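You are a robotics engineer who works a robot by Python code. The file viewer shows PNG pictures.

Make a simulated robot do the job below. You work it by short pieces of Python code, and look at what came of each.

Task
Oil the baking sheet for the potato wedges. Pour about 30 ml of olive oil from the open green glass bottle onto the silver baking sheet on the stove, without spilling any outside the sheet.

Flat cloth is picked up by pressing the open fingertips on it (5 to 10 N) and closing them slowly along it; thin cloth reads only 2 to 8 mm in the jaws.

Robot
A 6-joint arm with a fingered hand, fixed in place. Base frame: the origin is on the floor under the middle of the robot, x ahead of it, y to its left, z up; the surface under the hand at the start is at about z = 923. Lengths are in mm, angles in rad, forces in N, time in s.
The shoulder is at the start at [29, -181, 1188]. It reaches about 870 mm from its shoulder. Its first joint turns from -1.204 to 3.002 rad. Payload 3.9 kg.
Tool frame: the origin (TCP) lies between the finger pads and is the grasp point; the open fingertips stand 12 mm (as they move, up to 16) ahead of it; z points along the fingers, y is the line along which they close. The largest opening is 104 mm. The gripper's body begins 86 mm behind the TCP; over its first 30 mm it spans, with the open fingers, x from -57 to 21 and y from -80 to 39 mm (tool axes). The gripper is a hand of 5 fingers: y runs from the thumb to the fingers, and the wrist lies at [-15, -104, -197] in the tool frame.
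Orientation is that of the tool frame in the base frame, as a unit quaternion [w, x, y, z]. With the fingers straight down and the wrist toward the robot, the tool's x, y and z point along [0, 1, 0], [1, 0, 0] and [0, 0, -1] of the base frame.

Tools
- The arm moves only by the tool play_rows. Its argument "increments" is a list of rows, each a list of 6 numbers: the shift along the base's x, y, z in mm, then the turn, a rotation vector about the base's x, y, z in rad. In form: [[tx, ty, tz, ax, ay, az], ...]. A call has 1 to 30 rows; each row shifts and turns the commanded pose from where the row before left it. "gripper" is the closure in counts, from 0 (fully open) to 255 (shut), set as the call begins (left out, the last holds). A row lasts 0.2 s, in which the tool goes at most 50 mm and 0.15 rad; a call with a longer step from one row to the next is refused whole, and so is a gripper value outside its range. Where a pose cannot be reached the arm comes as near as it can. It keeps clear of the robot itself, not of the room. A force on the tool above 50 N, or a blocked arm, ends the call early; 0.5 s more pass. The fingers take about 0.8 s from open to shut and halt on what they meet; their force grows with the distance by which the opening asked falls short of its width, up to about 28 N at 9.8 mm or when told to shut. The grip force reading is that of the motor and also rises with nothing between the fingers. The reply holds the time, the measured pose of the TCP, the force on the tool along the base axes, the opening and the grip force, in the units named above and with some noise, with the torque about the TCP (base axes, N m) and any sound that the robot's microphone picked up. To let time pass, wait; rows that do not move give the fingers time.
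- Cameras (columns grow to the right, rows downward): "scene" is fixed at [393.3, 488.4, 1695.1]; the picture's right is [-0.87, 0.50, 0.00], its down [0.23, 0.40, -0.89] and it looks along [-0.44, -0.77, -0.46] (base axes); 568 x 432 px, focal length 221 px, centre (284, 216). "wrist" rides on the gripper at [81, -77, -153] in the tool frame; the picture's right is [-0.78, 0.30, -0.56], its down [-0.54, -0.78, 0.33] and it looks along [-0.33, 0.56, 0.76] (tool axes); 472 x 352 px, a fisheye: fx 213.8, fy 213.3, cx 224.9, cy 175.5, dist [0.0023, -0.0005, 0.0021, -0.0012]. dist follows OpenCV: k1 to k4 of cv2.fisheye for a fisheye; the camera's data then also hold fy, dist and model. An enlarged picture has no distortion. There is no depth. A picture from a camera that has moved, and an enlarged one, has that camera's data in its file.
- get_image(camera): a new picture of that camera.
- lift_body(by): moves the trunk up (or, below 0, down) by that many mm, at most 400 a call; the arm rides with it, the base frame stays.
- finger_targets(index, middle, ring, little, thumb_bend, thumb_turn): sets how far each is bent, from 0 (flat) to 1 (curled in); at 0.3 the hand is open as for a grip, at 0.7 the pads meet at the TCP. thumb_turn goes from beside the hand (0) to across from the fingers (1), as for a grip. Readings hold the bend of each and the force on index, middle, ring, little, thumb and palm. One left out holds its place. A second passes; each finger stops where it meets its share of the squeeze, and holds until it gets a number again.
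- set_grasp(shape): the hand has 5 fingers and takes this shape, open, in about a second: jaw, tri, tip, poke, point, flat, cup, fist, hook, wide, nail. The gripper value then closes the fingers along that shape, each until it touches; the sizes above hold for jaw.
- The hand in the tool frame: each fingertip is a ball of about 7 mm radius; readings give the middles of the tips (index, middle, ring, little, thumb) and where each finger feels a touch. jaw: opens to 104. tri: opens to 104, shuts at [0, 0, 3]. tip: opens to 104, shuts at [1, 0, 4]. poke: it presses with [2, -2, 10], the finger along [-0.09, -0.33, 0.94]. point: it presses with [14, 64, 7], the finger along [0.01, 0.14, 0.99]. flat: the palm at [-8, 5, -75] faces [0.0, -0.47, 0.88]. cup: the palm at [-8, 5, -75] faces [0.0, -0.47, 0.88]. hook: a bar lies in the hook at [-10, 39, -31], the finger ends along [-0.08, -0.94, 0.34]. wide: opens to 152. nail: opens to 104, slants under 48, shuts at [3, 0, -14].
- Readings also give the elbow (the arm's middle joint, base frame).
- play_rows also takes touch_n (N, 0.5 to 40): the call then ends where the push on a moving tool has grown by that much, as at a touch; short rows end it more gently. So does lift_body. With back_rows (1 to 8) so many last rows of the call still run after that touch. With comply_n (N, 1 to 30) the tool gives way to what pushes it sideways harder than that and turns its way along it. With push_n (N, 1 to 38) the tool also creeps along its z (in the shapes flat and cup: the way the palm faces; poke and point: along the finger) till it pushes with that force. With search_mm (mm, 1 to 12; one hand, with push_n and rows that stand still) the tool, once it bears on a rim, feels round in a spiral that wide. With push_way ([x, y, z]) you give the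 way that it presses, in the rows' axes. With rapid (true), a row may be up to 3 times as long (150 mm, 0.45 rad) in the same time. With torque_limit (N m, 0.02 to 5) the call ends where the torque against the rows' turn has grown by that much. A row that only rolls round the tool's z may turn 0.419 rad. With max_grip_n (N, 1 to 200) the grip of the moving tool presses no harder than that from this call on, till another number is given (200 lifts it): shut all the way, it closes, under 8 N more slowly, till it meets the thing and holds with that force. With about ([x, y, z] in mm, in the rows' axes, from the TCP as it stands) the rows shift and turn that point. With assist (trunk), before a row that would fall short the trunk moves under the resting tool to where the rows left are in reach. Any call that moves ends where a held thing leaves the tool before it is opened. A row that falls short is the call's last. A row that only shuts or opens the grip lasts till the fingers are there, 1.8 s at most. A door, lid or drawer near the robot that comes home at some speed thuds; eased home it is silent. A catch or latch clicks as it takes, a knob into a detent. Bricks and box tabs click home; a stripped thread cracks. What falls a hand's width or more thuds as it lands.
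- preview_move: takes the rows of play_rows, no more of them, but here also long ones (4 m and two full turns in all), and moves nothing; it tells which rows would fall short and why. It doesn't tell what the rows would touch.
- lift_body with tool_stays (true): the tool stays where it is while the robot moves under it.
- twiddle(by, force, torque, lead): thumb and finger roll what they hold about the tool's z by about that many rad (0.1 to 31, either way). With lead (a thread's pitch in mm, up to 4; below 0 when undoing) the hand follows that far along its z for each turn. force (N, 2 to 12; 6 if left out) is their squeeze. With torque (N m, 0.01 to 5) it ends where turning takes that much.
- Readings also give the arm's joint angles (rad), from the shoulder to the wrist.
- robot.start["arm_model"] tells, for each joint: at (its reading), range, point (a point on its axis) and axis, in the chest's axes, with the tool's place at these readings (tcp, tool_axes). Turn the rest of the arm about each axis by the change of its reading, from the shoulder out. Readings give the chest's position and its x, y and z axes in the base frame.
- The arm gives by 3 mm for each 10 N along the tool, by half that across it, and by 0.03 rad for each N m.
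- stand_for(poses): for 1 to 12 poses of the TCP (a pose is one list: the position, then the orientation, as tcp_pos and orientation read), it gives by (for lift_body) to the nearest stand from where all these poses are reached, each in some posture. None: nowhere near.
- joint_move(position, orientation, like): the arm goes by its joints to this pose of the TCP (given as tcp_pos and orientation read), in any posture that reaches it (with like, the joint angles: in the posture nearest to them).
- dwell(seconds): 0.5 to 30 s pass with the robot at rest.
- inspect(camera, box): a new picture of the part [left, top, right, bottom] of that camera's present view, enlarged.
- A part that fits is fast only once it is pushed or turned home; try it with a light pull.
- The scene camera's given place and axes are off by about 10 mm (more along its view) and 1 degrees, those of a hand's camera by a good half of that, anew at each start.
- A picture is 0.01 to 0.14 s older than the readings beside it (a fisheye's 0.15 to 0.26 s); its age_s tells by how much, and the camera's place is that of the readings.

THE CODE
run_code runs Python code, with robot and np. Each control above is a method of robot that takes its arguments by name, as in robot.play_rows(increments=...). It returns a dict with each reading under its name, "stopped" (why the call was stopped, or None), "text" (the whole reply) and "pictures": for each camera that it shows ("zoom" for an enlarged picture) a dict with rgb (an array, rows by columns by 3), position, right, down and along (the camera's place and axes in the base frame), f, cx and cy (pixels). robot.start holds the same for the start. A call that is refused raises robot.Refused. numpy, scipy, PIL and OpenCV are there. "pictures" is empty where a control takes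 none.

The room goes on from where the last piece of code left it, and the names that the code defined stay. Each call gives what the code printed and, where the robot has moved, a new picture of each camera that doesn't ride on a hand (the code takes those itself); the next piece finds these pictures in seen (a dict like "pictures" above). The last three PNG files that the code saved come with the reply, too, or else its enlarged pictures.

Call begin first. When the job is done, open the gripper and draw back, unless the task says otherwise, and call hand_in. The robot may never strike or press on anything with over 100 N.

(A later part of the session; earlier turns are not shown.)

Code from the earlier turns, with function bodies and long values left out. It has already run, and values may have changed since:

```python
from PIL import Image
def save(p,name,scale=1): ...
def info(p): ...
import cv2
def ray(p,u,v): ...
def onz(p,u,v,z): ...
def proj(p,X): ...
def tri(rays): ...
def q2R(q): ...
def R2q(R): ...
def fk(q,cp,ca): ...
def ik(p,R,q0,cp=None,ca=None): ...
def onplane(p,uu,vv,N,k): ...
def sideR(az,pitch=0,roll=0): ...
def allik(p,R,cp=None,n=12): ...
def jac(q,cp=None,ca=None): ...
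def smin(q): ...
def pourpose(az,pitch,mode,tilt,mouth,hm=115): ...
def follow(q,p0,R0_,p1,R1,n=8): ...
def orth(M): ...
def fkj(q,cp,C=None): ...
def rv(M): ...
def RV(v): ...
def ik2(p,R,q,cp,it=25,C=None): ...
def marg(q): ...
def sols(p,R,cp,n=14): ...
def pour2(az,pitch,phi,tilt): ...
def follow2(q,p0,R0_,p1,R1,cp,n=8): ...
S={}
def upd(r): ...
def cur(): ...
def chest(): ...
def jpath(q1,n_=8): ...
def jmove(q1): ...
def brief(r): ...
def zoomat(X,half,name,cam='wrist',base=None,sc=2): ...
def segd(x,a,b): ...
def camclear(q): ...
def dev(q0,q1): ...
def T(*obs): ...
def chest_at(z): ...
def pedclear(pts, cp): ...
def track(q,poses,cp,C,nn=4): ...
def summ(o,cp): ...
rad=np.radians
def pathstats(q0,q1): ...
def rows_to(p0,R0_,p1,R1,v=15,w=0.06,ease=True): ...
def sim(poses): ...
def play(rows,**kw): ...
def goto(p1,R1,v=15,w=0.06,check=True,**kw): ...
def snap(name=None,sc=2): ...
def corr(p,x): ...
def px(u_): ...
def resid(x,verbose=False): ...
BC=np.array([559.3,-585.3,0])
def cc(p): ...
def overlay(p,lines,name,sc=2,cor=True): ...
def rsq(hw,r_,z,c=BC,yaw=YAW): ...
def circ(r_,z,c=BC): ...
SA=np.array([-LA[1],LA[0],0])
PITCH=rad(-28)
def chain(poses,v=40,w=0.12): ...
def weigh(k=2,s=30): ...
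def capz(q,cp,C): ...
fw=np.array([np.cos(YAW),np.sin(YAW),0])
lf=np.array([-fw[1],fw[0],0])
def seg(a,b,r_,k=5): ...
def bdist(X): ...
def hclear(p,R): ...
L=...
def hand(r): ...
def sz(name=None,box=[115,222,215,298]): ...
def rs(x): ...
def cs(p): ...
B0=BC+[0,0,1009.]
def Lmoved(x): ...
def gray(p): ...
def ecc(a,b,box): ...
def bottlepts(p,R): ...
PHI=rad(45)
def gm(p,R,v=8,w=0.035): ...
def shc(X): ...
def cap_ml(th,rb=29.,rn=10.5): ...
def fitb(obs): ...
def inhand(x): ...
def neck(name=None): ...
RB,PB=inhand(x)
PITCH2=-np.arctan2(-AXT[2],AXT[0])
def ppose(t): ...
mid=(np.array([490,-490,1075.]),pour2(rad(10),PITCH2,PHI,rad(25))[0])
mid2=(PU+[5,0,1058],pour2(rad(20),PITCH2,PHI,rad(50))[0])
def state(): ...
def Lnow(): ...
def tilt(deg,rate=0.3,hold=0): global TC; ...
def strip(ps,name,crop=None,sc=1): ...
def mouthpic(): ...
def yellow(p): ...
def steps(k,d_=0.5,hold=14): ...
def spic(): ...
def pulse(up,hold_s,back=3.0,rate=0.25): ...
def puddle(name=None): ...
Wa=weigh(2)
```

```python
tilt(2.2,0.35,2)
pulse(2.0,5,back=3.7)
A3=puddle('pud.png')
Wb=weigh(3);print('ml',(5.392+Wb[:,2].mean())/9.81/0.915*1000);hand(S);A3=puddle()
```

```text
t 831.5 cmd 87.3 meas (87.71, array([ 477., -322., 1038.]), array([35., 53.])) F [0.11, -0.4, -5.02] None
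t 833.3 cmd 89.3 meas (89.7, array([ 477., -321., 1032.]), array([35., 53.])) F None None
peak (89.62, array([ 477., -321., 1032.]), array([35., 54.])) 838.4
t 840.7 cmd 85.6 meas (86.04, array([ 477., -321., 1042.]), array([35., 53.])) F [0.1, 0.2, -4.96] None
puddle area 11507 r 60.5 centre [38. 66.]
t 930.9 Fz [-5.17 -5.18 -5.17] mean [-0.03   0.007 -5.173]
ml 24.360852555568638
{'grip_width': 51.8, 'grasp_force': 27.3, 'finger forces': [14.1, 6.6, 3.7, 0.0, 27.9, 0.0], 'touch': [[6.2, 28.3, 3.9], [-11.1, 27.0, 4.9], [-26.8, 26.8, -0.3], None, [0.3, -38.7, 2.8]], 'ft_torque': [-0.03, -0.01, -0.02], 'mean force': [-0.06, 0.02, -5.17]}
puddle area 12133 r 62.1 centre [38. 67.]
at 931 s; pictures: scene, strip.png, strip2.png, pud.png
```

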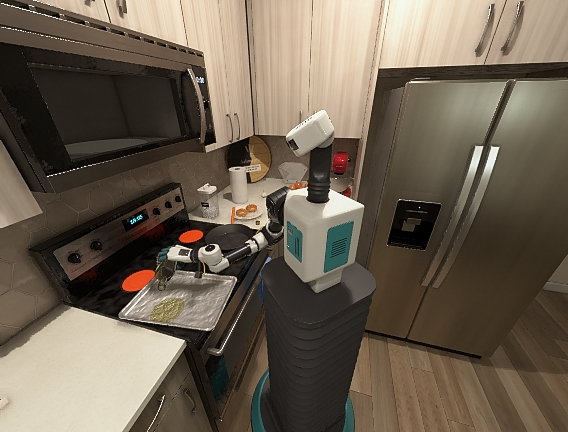

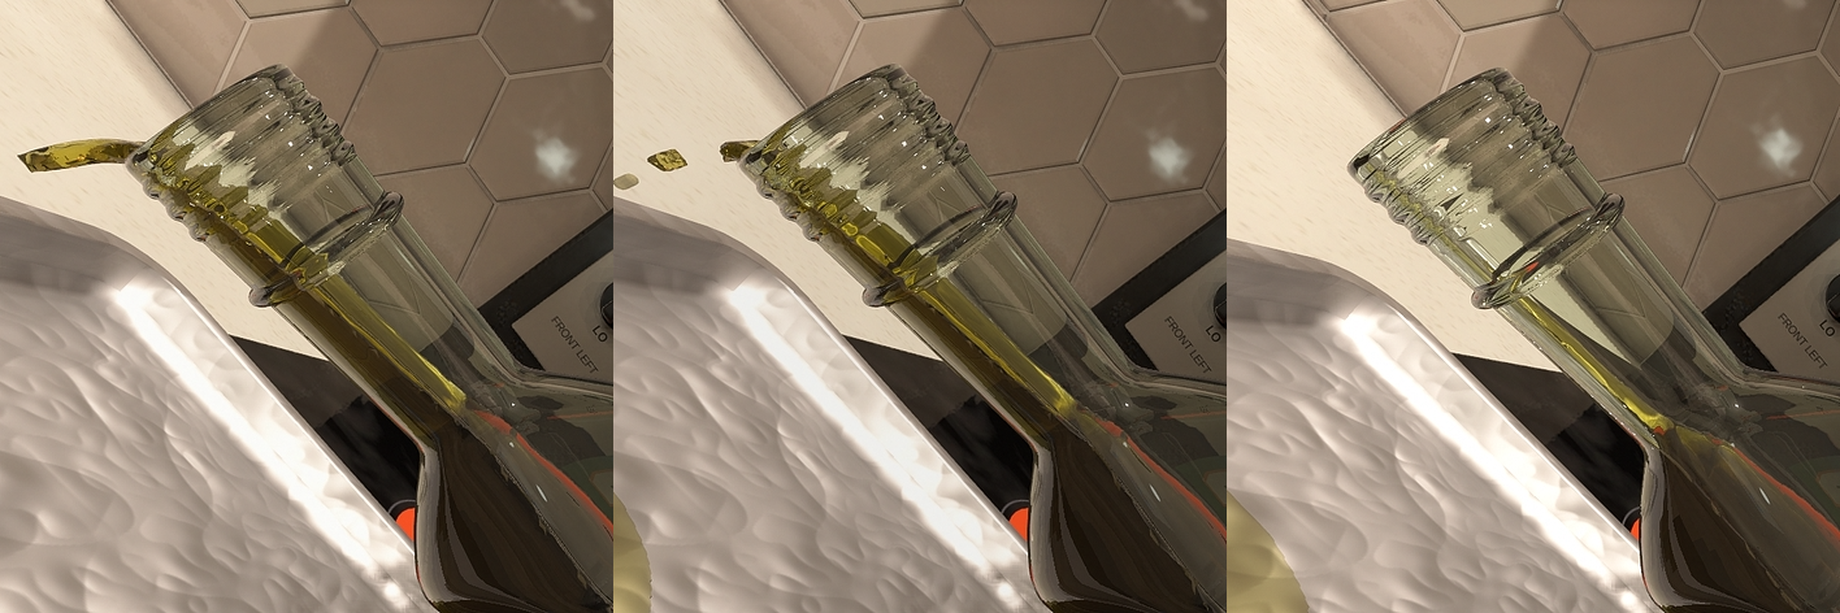

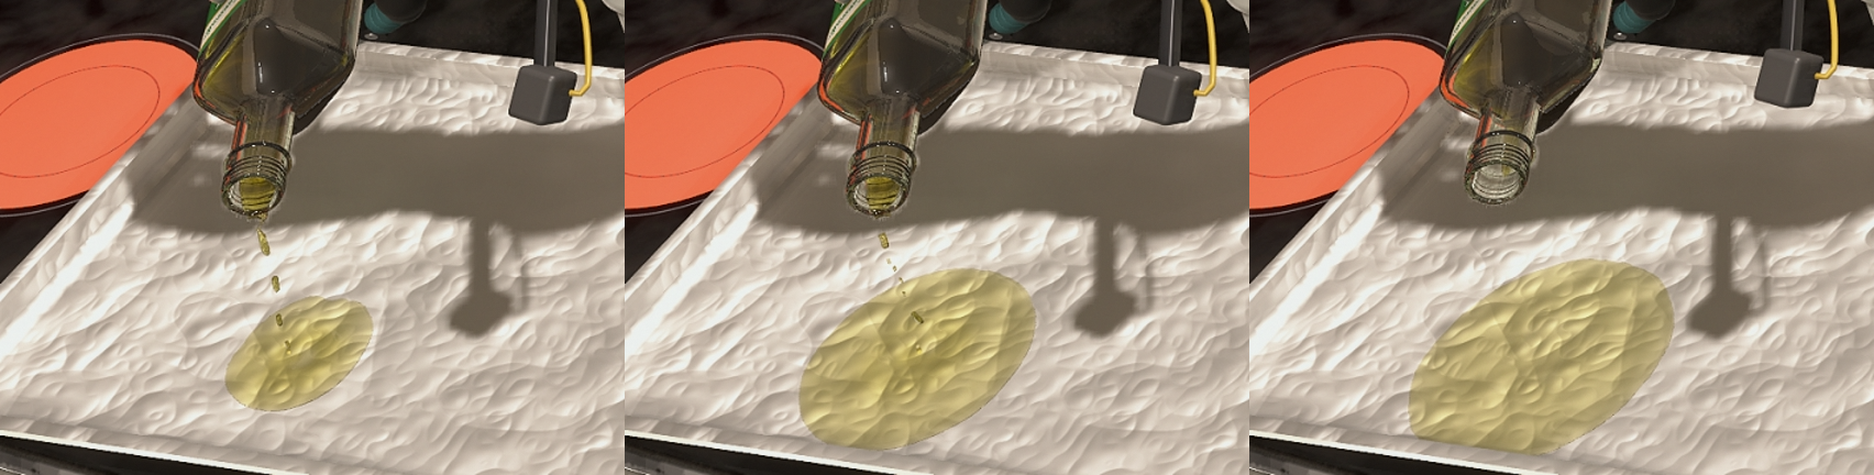

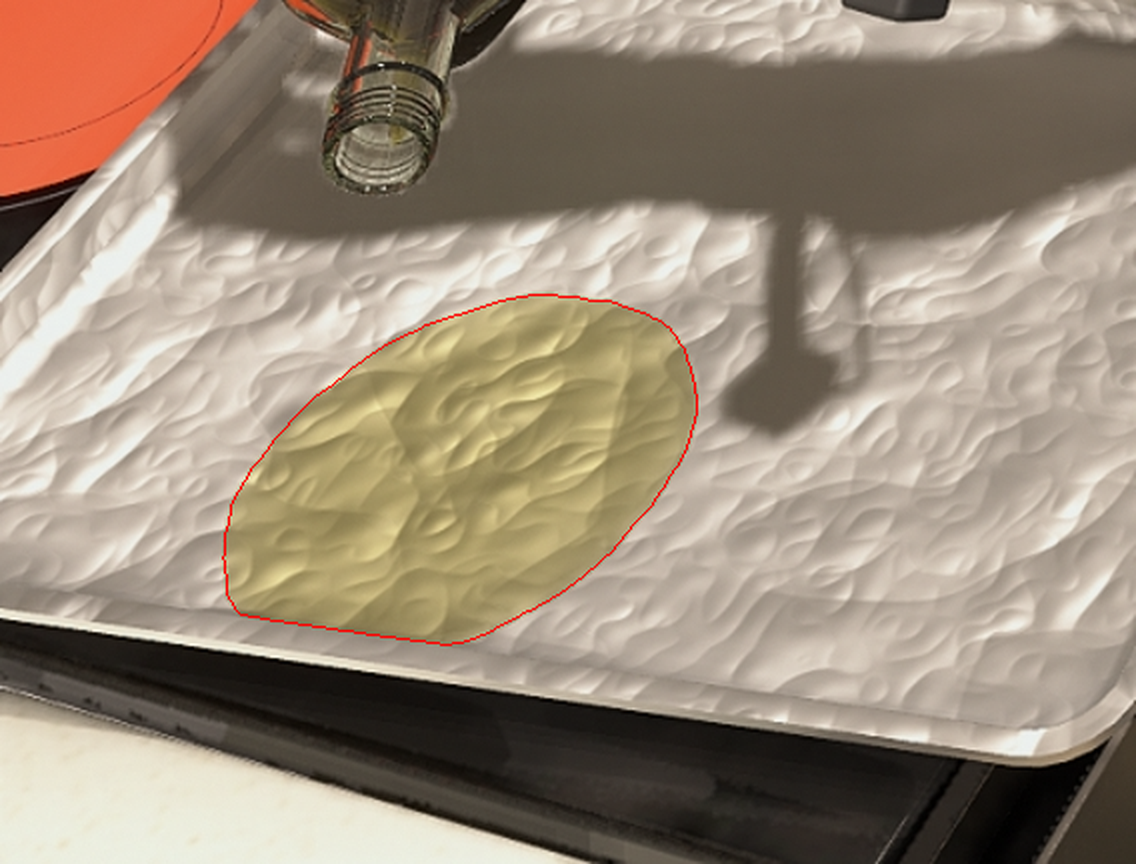

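```python
r=play([(-SA*2.5).tolist()+[0,0,0]]*10+[[0]*6]*5);print(state())
Wb2=weigh(3);Wall=np.r_[Wb[:,2],Wb2[:,2]];ml=lambda W:(5.392+np.mean(W))/9.81/0.915*1000
print('ml',ml(Wall));A3=puddle()
tilt(1.9,0.35,2)
pulse(1.8,2,back=3.5)
upd(robot.dwell(seconds=8));A4=puddle('pud.png');print(A4/A3*ml(Wall))
```

```text
t 934.7 tcp [435.7, -484.9, 1034.5] q [-0.4, 0.784, 0.0, 1.824, -0.934, -0.724, 1.52] elbow [-54.2, -412.4, 1122.0] F [-0.9, -0.4, -5.0] w 51.5 stopped None
(86.04, array([ 461., -341., 1044.]), array([34., 28.]))
t 1024.7 Fz [-5.18 -5.15 -5.16] mean [-0.003 -0.01  -5.163]
ml 24.917884245101344
puddle area 12134 r 62.1 centre [38. 67.]
t 1026.5 cmd 87.5 meas (87.82, array([ 462., -342., 1038.]), array([35., 28.])) F [0.05, -0.11, -4.75] None
t 1028.4 cmd 89.3 meas (89.77, array([ 462., -342., 1032.]), array([36., 28.])) F None None
peak (89.77, array([ 462., -342., 1032.]), array([36., 28.])) 1030.5
t 1032.8 cmd 85.8 meas (85.94, array([ 459., -341., 1042.]), array([33., 26.])) F [0.05, -0.22, -4.87] None
puddle area 17489 r 74.6 centre [38. 59.]
35.9135467089474
at 1041 s; pictures: scene, strip.png, strip2.png, pud.png
```

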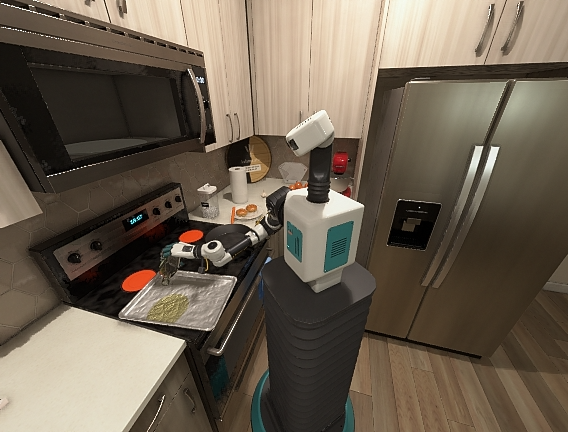

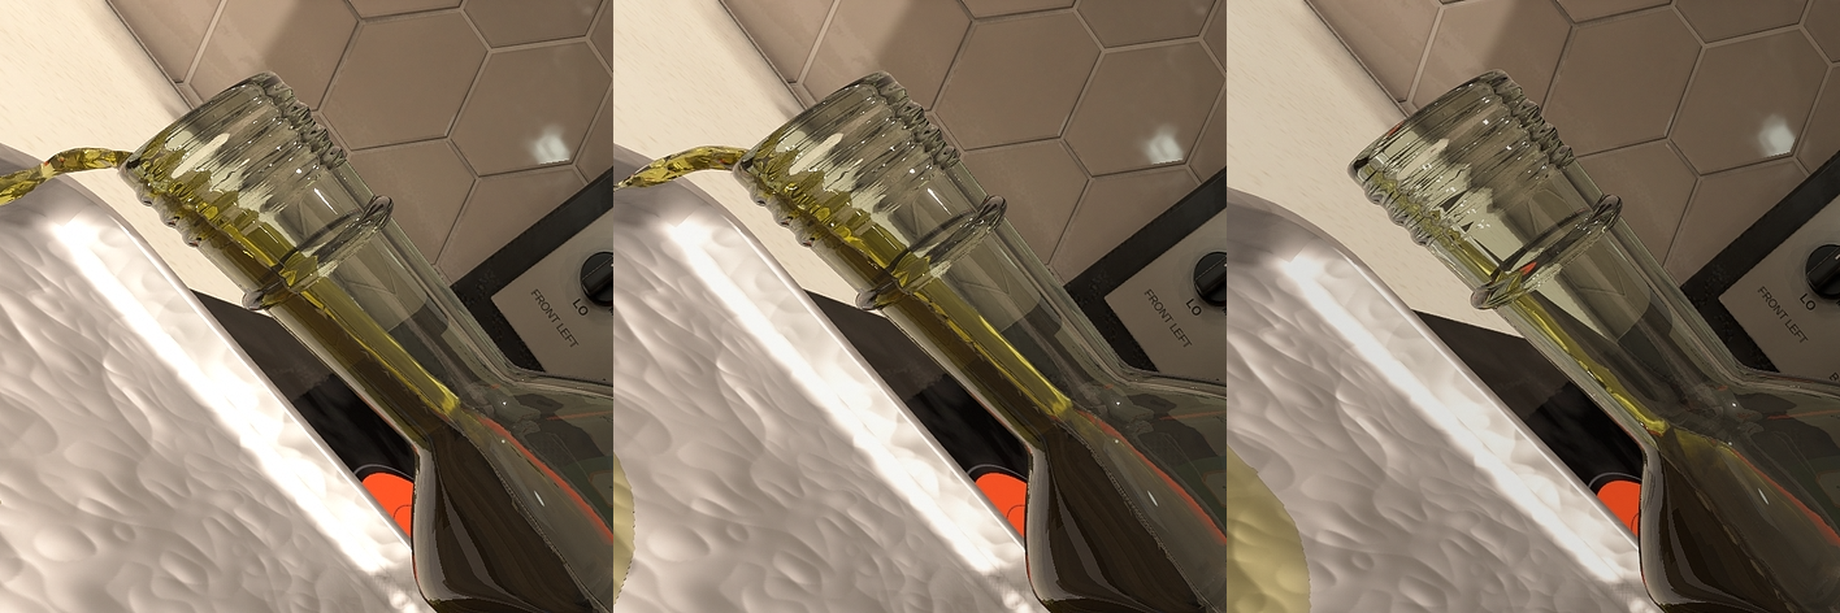

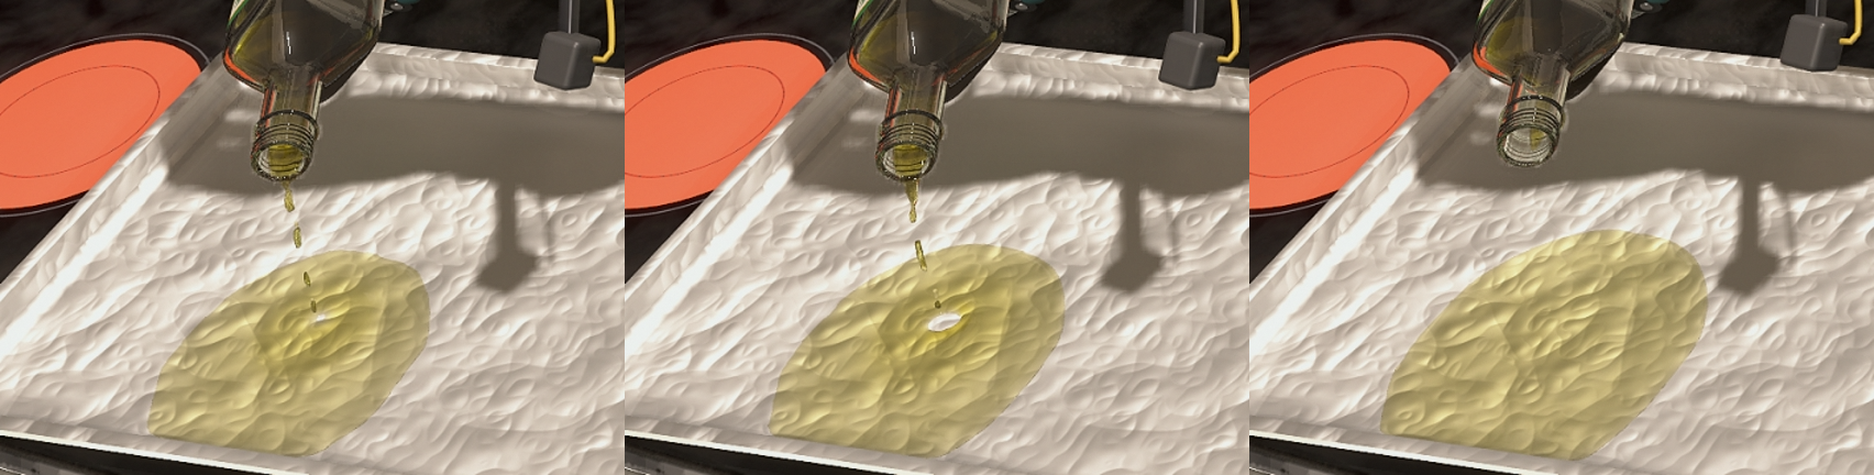

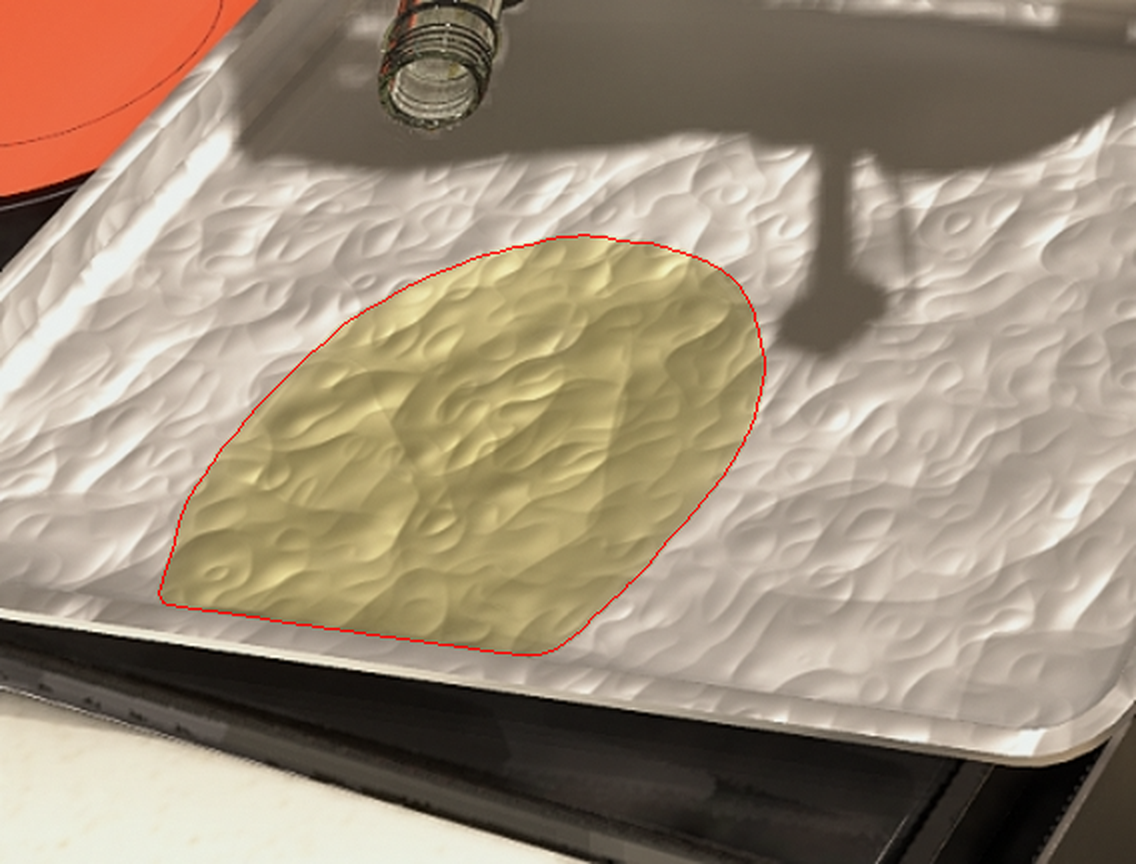

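```python
tilt(-10.8,0.6,5)
Wc=weigh(6);print('ml',ml(Wc[:,2]));hand(S);A5=puddle('pud.png')
n8=neck();save(n8,'n8.png',2)
```

```text
t 1045.7 cmd 75.0 meas (75.4, array([ 461., -346., 1069.]), array([37., 24.])) F [0.07, -0.02, -4.89] None
t 1225.7 Fz [-5.06 -5.07 -5.04 -5.06 -5.02 -5.03] mean [-0.007 -0.    -5.047]
ml 38.47232202373337
{'grip_width': 51.4, 'grasp_force': 28.3, 'finger forces': [14.9, 6.2, 3.7, 0.0, 28.1, 0.0], 'touch': [[5.4, 28.7, 4.3], [-10.8, 27.3, 4.4], [-26.6, 26.9, 0.2], None, [0.0, -37.5, 3.2]], 'ft_torque': [-0.02, -0.02, 0.02], 'mean force': [-0.02, 0.01, -5.03]}
puddle area 17770 r 75.2 centre [38. 59.]
at 1226 s; pictures: scene, pud.png, n8.png
```

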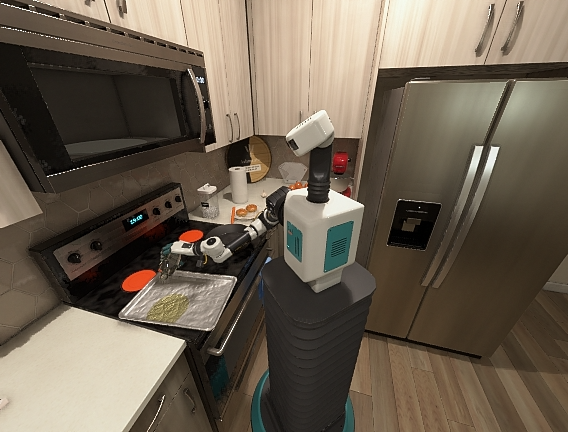

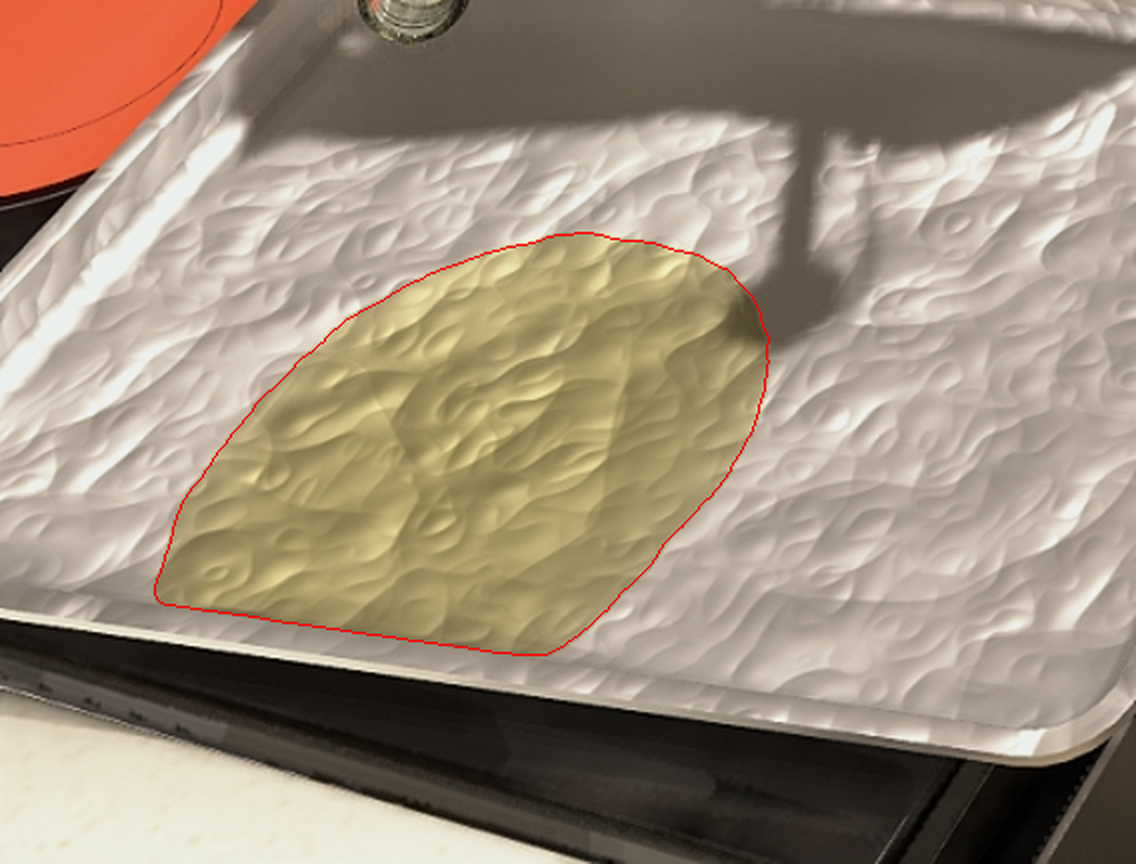

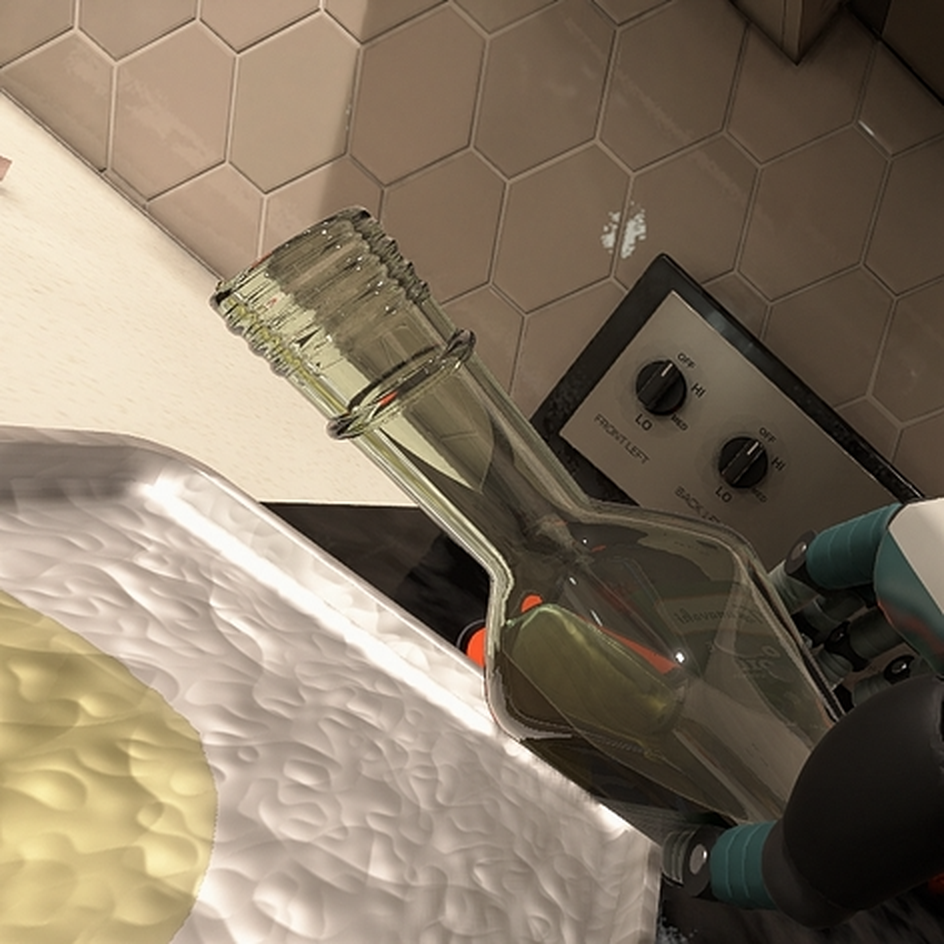

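```python
Rset=RB.T;Pset=B0-Rset@PB;print(Pset,np.degrees(np.arctan2(Rset[1,2],Rset[0,2])))
NK=[neck()]
gm(np.array([450,-470,1045.]),pour2(rad(28),PITCH2,PHI,rad(64))[0],v=6,w=0.02)
gm(*mid2,v=7,w=0.025);gm(*mid,v=7,w=0.025);NK.append(neck())
gm(Pset+[0,0,68],Rset,v=7,w=0.025);NK.append(neck())
gm(Pset+[0,0,12],Rset,v=5);NK.append(neck())
strip(NK,'strip.png')
a7=sz(None,[118,222,178,288]);w21=snap()
xx=np.r_[cur()[0]+cur()[1]@PB-B0,rv(cur()[1]@RB)];print(xx[:3],np.degrees(xx[3:]))
overlay(cs(a7),Lmoved(xx),'o1.png',cor=False);overlay(w21,Lmoved(xx),'o2.png')
```

```text
[ 557.72  -585.784 1002.542] 21.57936913817407
sim {'e': 0.0, 's': 54.0, 'ped': 173.0, 'ez': 1103.0, 'wz': 1111.0, 'q4': 1.93, 'q6': 0.86, 'm': 0.58, 'hand_z': 980, 'bottle': 104} [-0.3   0.71  0.    1.93 -0.61 -0.86  1.5 ]
t 1228.8 tcp [449.4, -470.1, 1042.8] q [-0.297, 0.709, 0.0, 1.93, -0.609, -0.859, 1.489] elbow [-36.8, -397.4, 1098.9] F [-0.4, -0.4, -5.2] w 51.4 stopped None
{'grip_width': 51.4, 'grasp_force': 28.0, 'finger forces': [14.6, 6.2, 4.1, 0.0, 28.2, 0.0], 'touch': [[5.9, 28.0, 4.0], [-11.0, 26.9, 4.0], [-27.9, 27.1, -0.8], None, [0.6, -37.8, 2.6]], 'ft_torque': [0.0, 0.02, 0.01], 'mean force': None}
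sim {'e': 0.0, 's': 70.0, 'ped': 165.0, 'ez': 1091.0, 'wz': 1132.0, 'q4': 1.98, 'q6': 1.01, 'm': 0.53, 'hand_z': 993, 'bottle': 98} [-0.22  0.67  0.    1.98 -0.49 -1.01  1.58]
t 1232.1 tcp [457.3, -466.4, 1059.8] q [-0.215, 0.658, 0.0, 1.977, -0.499, -1.005, 1.58] elbow [-15.9, -382.6, 1087.4] F [0.6, -0.3, -4.7] w 51.4 stopped None
{'grip_width': 51.4, 'grasp_force': 28.0, 'finger forces': [15.0, 6.3, 3.9, 0.0, 28.0, 0.0], 'touch': [[6.3, 27.6, 3.6], [-11.1, 26.5, 3.9], [-28.1, 26.4, -0.2], None, [0.5, -37.7, 3.1]], 'ft_torque': [-0.01, 0.02, 0.01], 'mean force': None}
sim {'e': 0.0, 's': 78.0, 'ped': 165.0, 'ez': 1090.0, 'wz': 1154.0, 'q4': 1.98, 'q6': 1.04, 'm': 0.53, 'hand_z': 1016, 'bottle': 57} [-0.11  0.71  0.    1.9  -0.32 -1.04  1.95]
t 1236.6 tcp [489.1, -488.3, 1075.1] q [-0.103, 0.696, 0.0, 1.899, -0.335, -1.037, 1.943] elbow [17.0, -394.5, 1094.7] F [0.5, 0.1, -4.7] w 51.4 stopped None
{'grip_width': 51.4, 'grasp_force': 28.4, 'finger forces': [15.6, 6.7, 4.2, 0.1, 27.8, 0.0], 'touch': [[6.1, 28.1, 4.9], [-10.6, 26.7, 4.3], [-28.0, 26.9, -0.2], None, [0.1, -37.9, 3.2]], 'ft_torque': [-0.01, 0.01, 0.03], 'mean force': None}
sim {'e': 0.0, 's': 55.0, 'ped': 169.0, 'ez': 1096.0, 'wz': 1152.0, 'q4': 1.9, 'q6': 1.04, 'm': 0.61, 'hand_z': 1037, 'bottle': 13} [ 0.09  0.89  0.    1.41  0.4  -0.42  1.8 ]
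t 1242.2 tcp [557.3, -587.0, 1071.7] q [0.084, 0.894, 0.0, 1.422, 0.396, -0.426, 1.812] elbow [56.4, -438.6, 1146.8] F [0.4, 0.2, -5.1] w 51.4 stopped None
{'grip_width': 51.4, 'grasp_force': 28.0, 'finger forces': [15.7, 7.1, 3.8, 0.1, 26.4, 0.0], 'touch': [[5.9, 28.3, 4.0], [-11.2, 28.8, 3.6], [-27.8, 27.0, -0.1], None, [1.0, -36.8, 2.9]], 'ft_torque': [-0.03, 0.01, -0.01], 'mean force': None}
sim {'e': 0.0, 's': 46.0, 'ped': 183.0, 'ez': 1118.0, 'wz': 1095.0, 'q4': 1.42, 'q6': 0.42, 'm': 1.09, 'hand_z': 981, 'bottle': 67} [ 0.13  0.78  0.    1.28  0.39 -0.32  1.69]
t 1245.2 tcp [555.5, -585.0, 1014.5] q [0.124, 0.778, 0.0, 1.283, 0.398, -0.321, 1.681] elbow [67.8, -414.6, 1121.0] F [0.4, -0.1, -4.4] w 51.4 stopped None
{'grip_width': 51.4, 'grasp_force': 28.1, 'finger forces': [15.6, 7.2, 3.8, 0.1, 26.4, 0.0], 'touch': [[6.4, 27.5, 4.2], [-10.3, 28.3, 3.7], [-27.7, 26.9, 0.2], None, [0.3, -37.4, 3.2]], 'ft_torque': [-0.05, 0.06, -0.01], 'mean force': None}
[-2.209  0.783 11.956] [0.062 0.111 0.201]
at 1245 s; pictures: scene, strip.png, o1.png, o2.png
```

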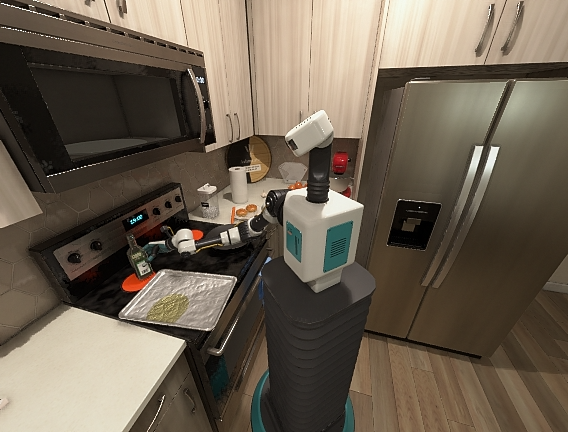

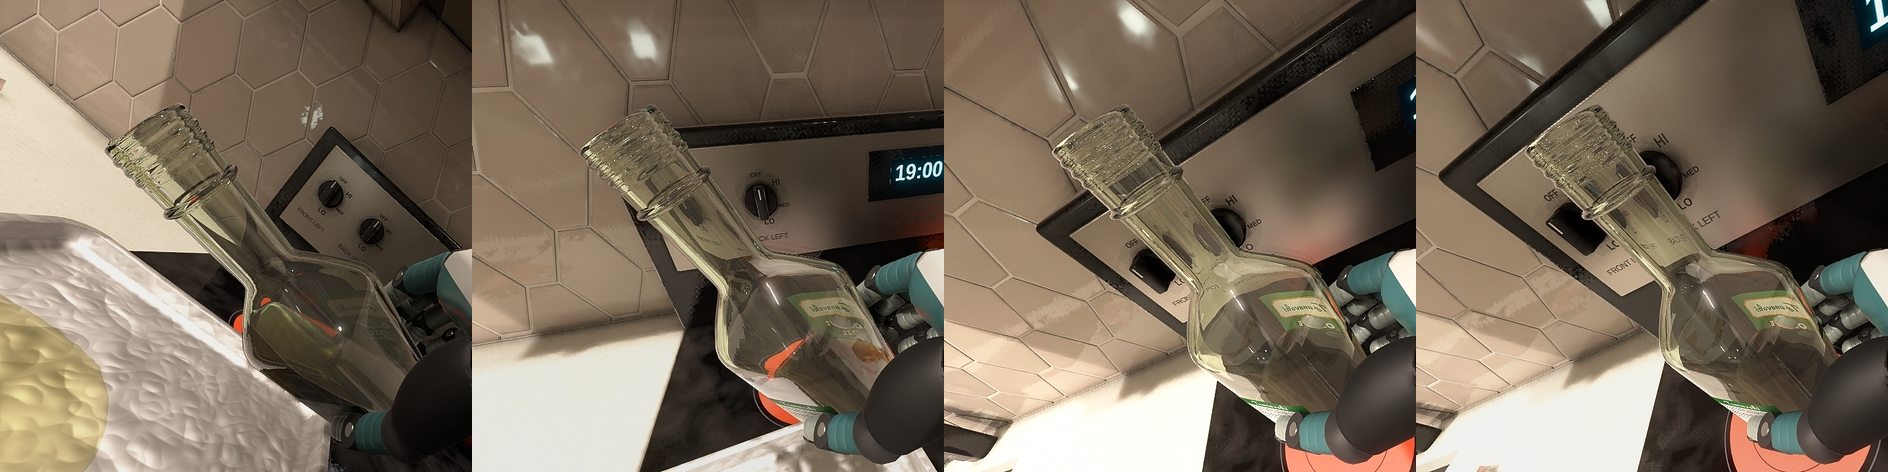

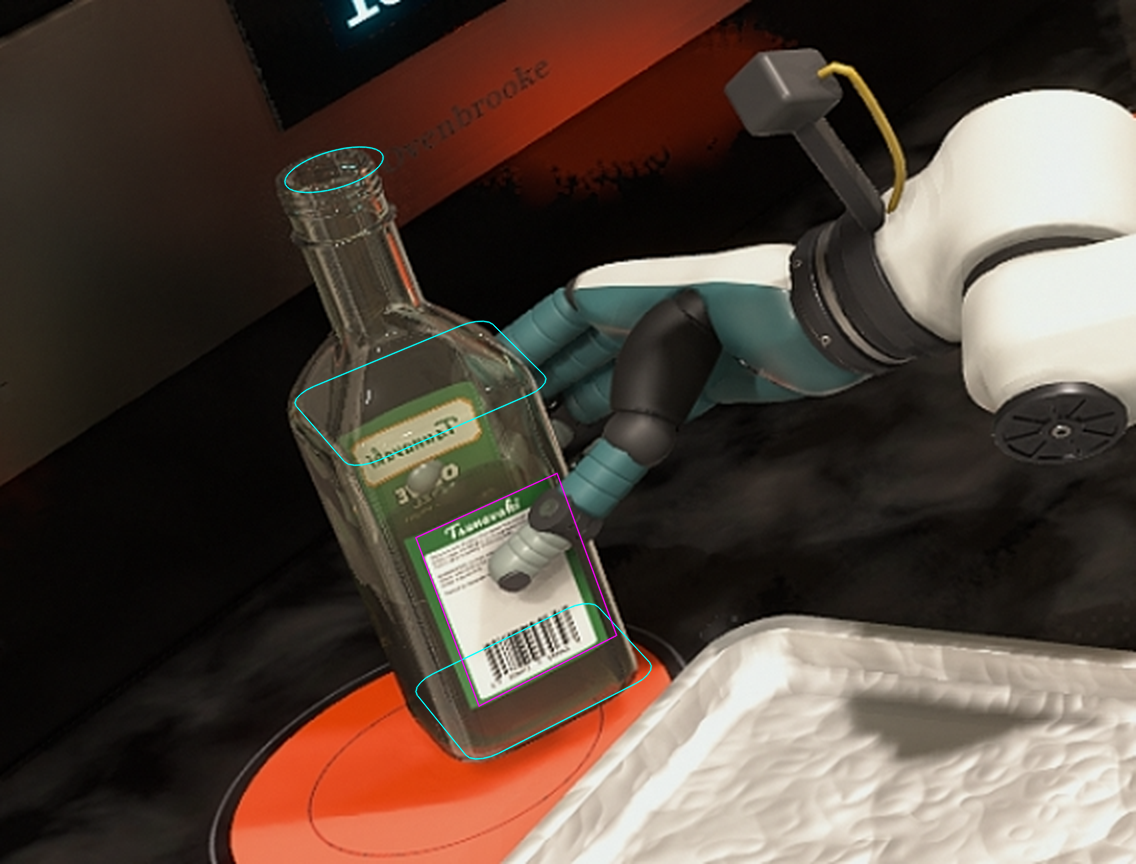

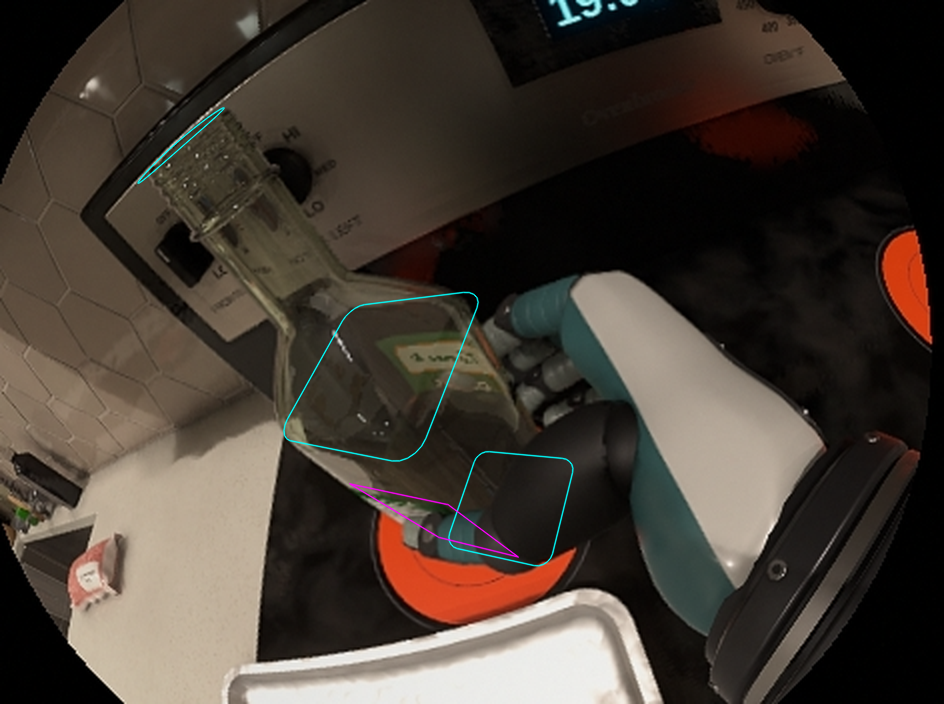

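```python
r=play([[0,0,-1,0,0,0]]*18,touch_n=2.5)
r=upd(robot.dwell(seconds=1.5));hand(r)
for i in range(4):
    if r['mean force'][2]>-1.5:break
    r=play([[0,0,-0.4,0,0,0]]*2+[[0]*6]*7);hand(r)
assert r['mean force'][2]>-3.5
r=play([[0]*6]*6,gripper=255,max_grip_n=6);hand(r)
r=play([[0]*6]*6,gripper=0);hand(r)
a8=sz(None,[118,222,178,288]);overlay(cs(a8),L,'o1.png',cor=False)
```

```text
t 1248.7 tcp [557.7, -585.7, 1002.6] q [0.134, 0.759, 0.0, 1.25, 0.41, -0.298, 1.648] elbow [73.4, -408.6, 1113.6] F [0.6, -0.2, -3.1] w 50.4 stopped stopped in row 15: the force on the tool changed by as much as was asked; the commanded pose now lies on the row's line, as far along as the tool got
  >> stopped in row 15: the force on the tool changed by as much as was asked; the commanded pose now lies on the row's line, as far along as the tool got
{'grip_width': 50.4, 'grasp_force': 27.9, 'finger forces': [15.9, 8.3, 4.1, 0.0, 28.3, 0.0], 'touch': [[5.9, 28.9, 3.7], [-10.8, 27.7, 3.7], [-27.7, 26.7, 1.2], None, [0.4, -36.9, 3.1]], 'ft_torque': [-0.11, 0.04, -0.01], 'mean force': [-0.12, 0.11, -2.99]}
t 1252.0 tcp [557.6, -586.3, 1002.6] q [0.136, 0.756, 0.0, 1.248, 0.403, -0.298, 1.648] elbow [71.4, -406.5, 1114.8] F [-0.5, -1.3, -1.2] w 50.4 stopped None
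{'grip_width': 50.4, 'grasp_force': 28.4, 'finger forces': [15.8, 8.4, 4.5, 0.0, 28.2, 0.0], 'touch': [[6.3, 28.6, 3.6], [-10.5, 28.6, 4.3], [-27.6, 26.6, 0.9], None, [0.3, -37.1, 2.7]], 'ft_torque': [-0.12, 0.03, 0.0], 'mean force': [-0.28, -0.55, -1.71]}
t 1253.9 tcp [557.6, -586.3, 1002.6] q [0.136, 0.756, 0.0, 1.248, 0.403, -0.298, 1.648] elbow [71.4, -406.5, 1114.8] F [-0.2, -0.5, -0.9] w 50.4 stopped None
{'grip_width': 50.4, 'grasp_force': 28.2, 'finger forces': [15.8, 8.5, 4.6, 0.0, 28.3, 0.0], 'touch': [[6.4, 28.6, 5.0], [-10.7, 27.7, 4.0], [-27.8, 26.4, 2.0], None, [-0.7, -36.9, 3.7]], 'ft_torque': [-0.16, 0.01, 0.02], 'mean force': [-0.3, -0.47, -1.08]}
t 1255.5 tcp [557.5, -586.2, 1002.8] q [0.136, 0.756, 0.0, 1.248, 0.403, -0.297, 1.649] elbow [71.4, -406.5, 1114.8] F [-0.1, -0.4, -0.5] w 58.0 stopped None
{'grip_width': 58.0, 'grasp_force': 6.0, 'finger forces': [3.9, 2.2, 1.8, 0.0, 7.8, 0.0], 'touch': [[6.0, 28.3, 3.3], [-10.8, 27.7, 6.3], [-27.6, 27.5, 1.2], None, [0.0, -38.5, 3.3]], 'ft_torque': [-0.1, -0.01, 0.02], 'mean force': [-0.18, -0.16, -0.77]}
t 1258.1 tcp [557.2, -586.1, 1002.9] q [0.134, 0.757, 0.0, 1.25, 0.408, -0.298, 1.648] elbow [72.9, -408.5, 1116.4] F [0.0, 0.7, 0.0] w 97.5 stopped None
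{'grip_width': 97.5, 'grasp_force': 0.1, 'finger forces': [0.0, 0.0, 0.0, 0.1, 0.0, 0.0], 'touch': None, 'ft_torque': [-0.01, -0.01, 0.01], 'mean force': [-0.19, 0.09, -0.43]}
at 1258 s; pictures: scene, o1.png
```

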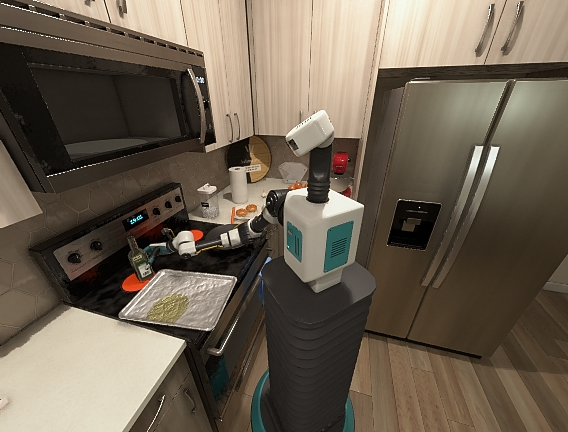

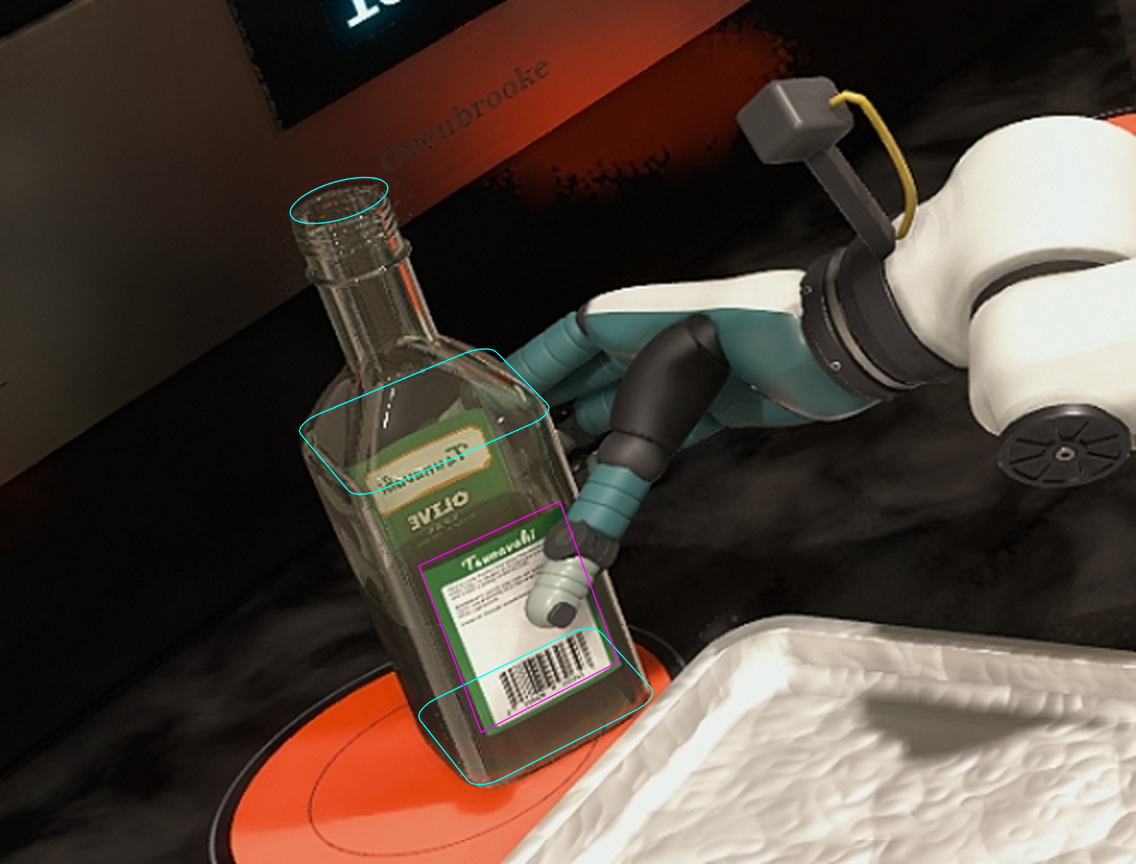

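```python
BK=[(BC-fw*16+lf*1.5+[0,0,1005],sideR(rad(17),PITCH)),(BC-fw*40+lf*4+[0,0,1010],sideR(rad(9),PITCH)),(BC-fw*80+lf*8+[0,0,1022],sideR(rad(-3),PITCH)),(np.array([465,-520,1070.]),sideR(rad(-10),PITCH)),(np.array([430,-440,1140.]),sideR(rad(-15),rad(-30)))]
p0,R0_=cur()
for p1,R1 in BK:
    v=rv(R1@R0_.T);print([hclear(p0+(p1-p0)*s_,RV(v*s_)@R0_)[0] for s_ in np.linspace(0,1,5)]);p0,R0_=p1,R1
sim(BK)
for i,(p1,R1) in enumerate(BK):
    goto(p1,R1,v=4 if i<3 else 10,w=0.025 if i<3 else 0.04)
print(S['finger forces'],S['grip_width'])
f1=sz('f1.png',[95,215,265,345]);w22=snap('w22.png')
f2=zoomat(np.array([520,-480,930.]),120,'f2.png',base=w22)
```

```text
[8, 10, 11, 13, 16]
[16, 17, 16, 18, 21]
[21, 23, 26, 29, 33]
[33, 48, 54, 51, 54]
[54, 70, 91, 114, 140]
sim {'e': 0.0, 's': 44.0, 'ped': 117.0, 'ez': 1045.0, 'wz': 1085.0, 'q4': 2.19, 'q6': 1.54, 'm': 0.3, 'hand_z': 969, 'bottle': 65} [-0.    0.4   0.    2.19 -0.58 -1.54  2.17]
sim {'e': 0.0, 's': 44.0, 'ped': 180.0, 'ez': 1113.0, 'wz': 1085.0, 'q4': 1.28, 'q6': 0.32, 'm': 1.01, 'hand_z': 969, 'bottle': 65} [ 0.07  0.76  0.    1.28  0.1  -0.32  1.99]
t 1262.4 tcp [543.1, -588.2, 1003.1] q [0.07, 0.757, 0.0, 1.274, 0.082, -0.307, 1.995] elbow [58.4, -406.8, 1112.6] F [-0.6, 0.2, 0.0] w 97.5 stopped None
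err [-0.6  0.8 -1.9] [ 0.1  -0.19  0.08]
sim {'e': 0.0, 's': 46.0, 'ped': 179.0, 'ez': 1113.0, 'wz': 1086.0, 'q4': 1.36, 'q6': 0.43, 'm': 0.6, 'hand_z': 971, 'bottle': 64} [-0.03  0.79  0.    1.36 -0.22 -0.43  2.4 ]
t 1264.7 tcp [520.1, -595.0, 1010.6] q [-0.03, 0.787, 0.0, 1.351, -0.241, -0.426, 2.412] elbow [33.0, -415.8, 1114.4] F [0.4, -0.3, 0.3] w 97.5 stopped None
err [-0.  -0.7  0.6] [-0.18 -0.1  -0.01]
sim {'e': 0.0, 's': 56.0, 'ped': 183.0, 'ez': 1116.0, 'wz': 1093.0, 'q4': 1.52, 'q6': 0.71, 'm': 0.31, 'hand_z': 978, 'bottle': 71} [-0.17  0.84  0.    1.52 -0.36 -0.71  2.69]
t 1268.2 tcp [480.8, -603.1, 1021.0] q [-0.166, 0.84, 0.0, 1.518, -0.368, -0.714, 2.688] elbow [2.7, -427.2, 1125.9] F [0.0, 0.5, 0.4] w 97.5 stopped None
err [-0.1  0.1 -1. ] [-0.11  0.1  -0.15]
sim {'e': 0.0, 's': 83.0, 'ped': 169.0, 'ez': 1095.0, 'wz': 1105.0, 'q4': 1.88, 'q6': 1.15, 'm': 0.31, 'hand_z': 989, 'bottle': 82} [-0.15  0.7   0.    1.88 -0.41 -1.15  2.54]
t 1270.9 tcp [465.1, -519.8, 1070.0] q [-0.148, 0.7, 0.0, 1.88, -0.403, -1.155, 2.543] elbow [2.2, -393.7, 1095.0] F [-0.1, -0.5, 0.4] w 97.5 stopped None
err [0.1 0.2 0. ] [0.47 0.07 0.1 ]
sim {'e': 0.0, 's': 77.0, 'ped': 119.0, 'ez': 1045.0, 'wz': 1154.0, 'q4': 2.19, 'q6': 1.54, 'm': 0.33, 'hand_z': 1037, 'bottle': 94} [-0.    0.4   0.    2.19 -0.57 -1.54  2.17]
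t 1274.2 tcp [430.0, -439.2, 1140.6] q [-0.005, 0.4, 0.0, 2.178, -0.586, -1.525, 2.18] elbow [41.0, -306.1, 1045.4] F [0.2, 0.6, -0.1] w 97.5 stopped None
err [0.  0.8 0.6] [-0.19 -0.2  -0.36]
[0.1, 0.1, 0.0, 0.0, 0.1, 0.0] 97.5
at 1275 s; pictures: scene, f1.png, w22.png, f2.png
```

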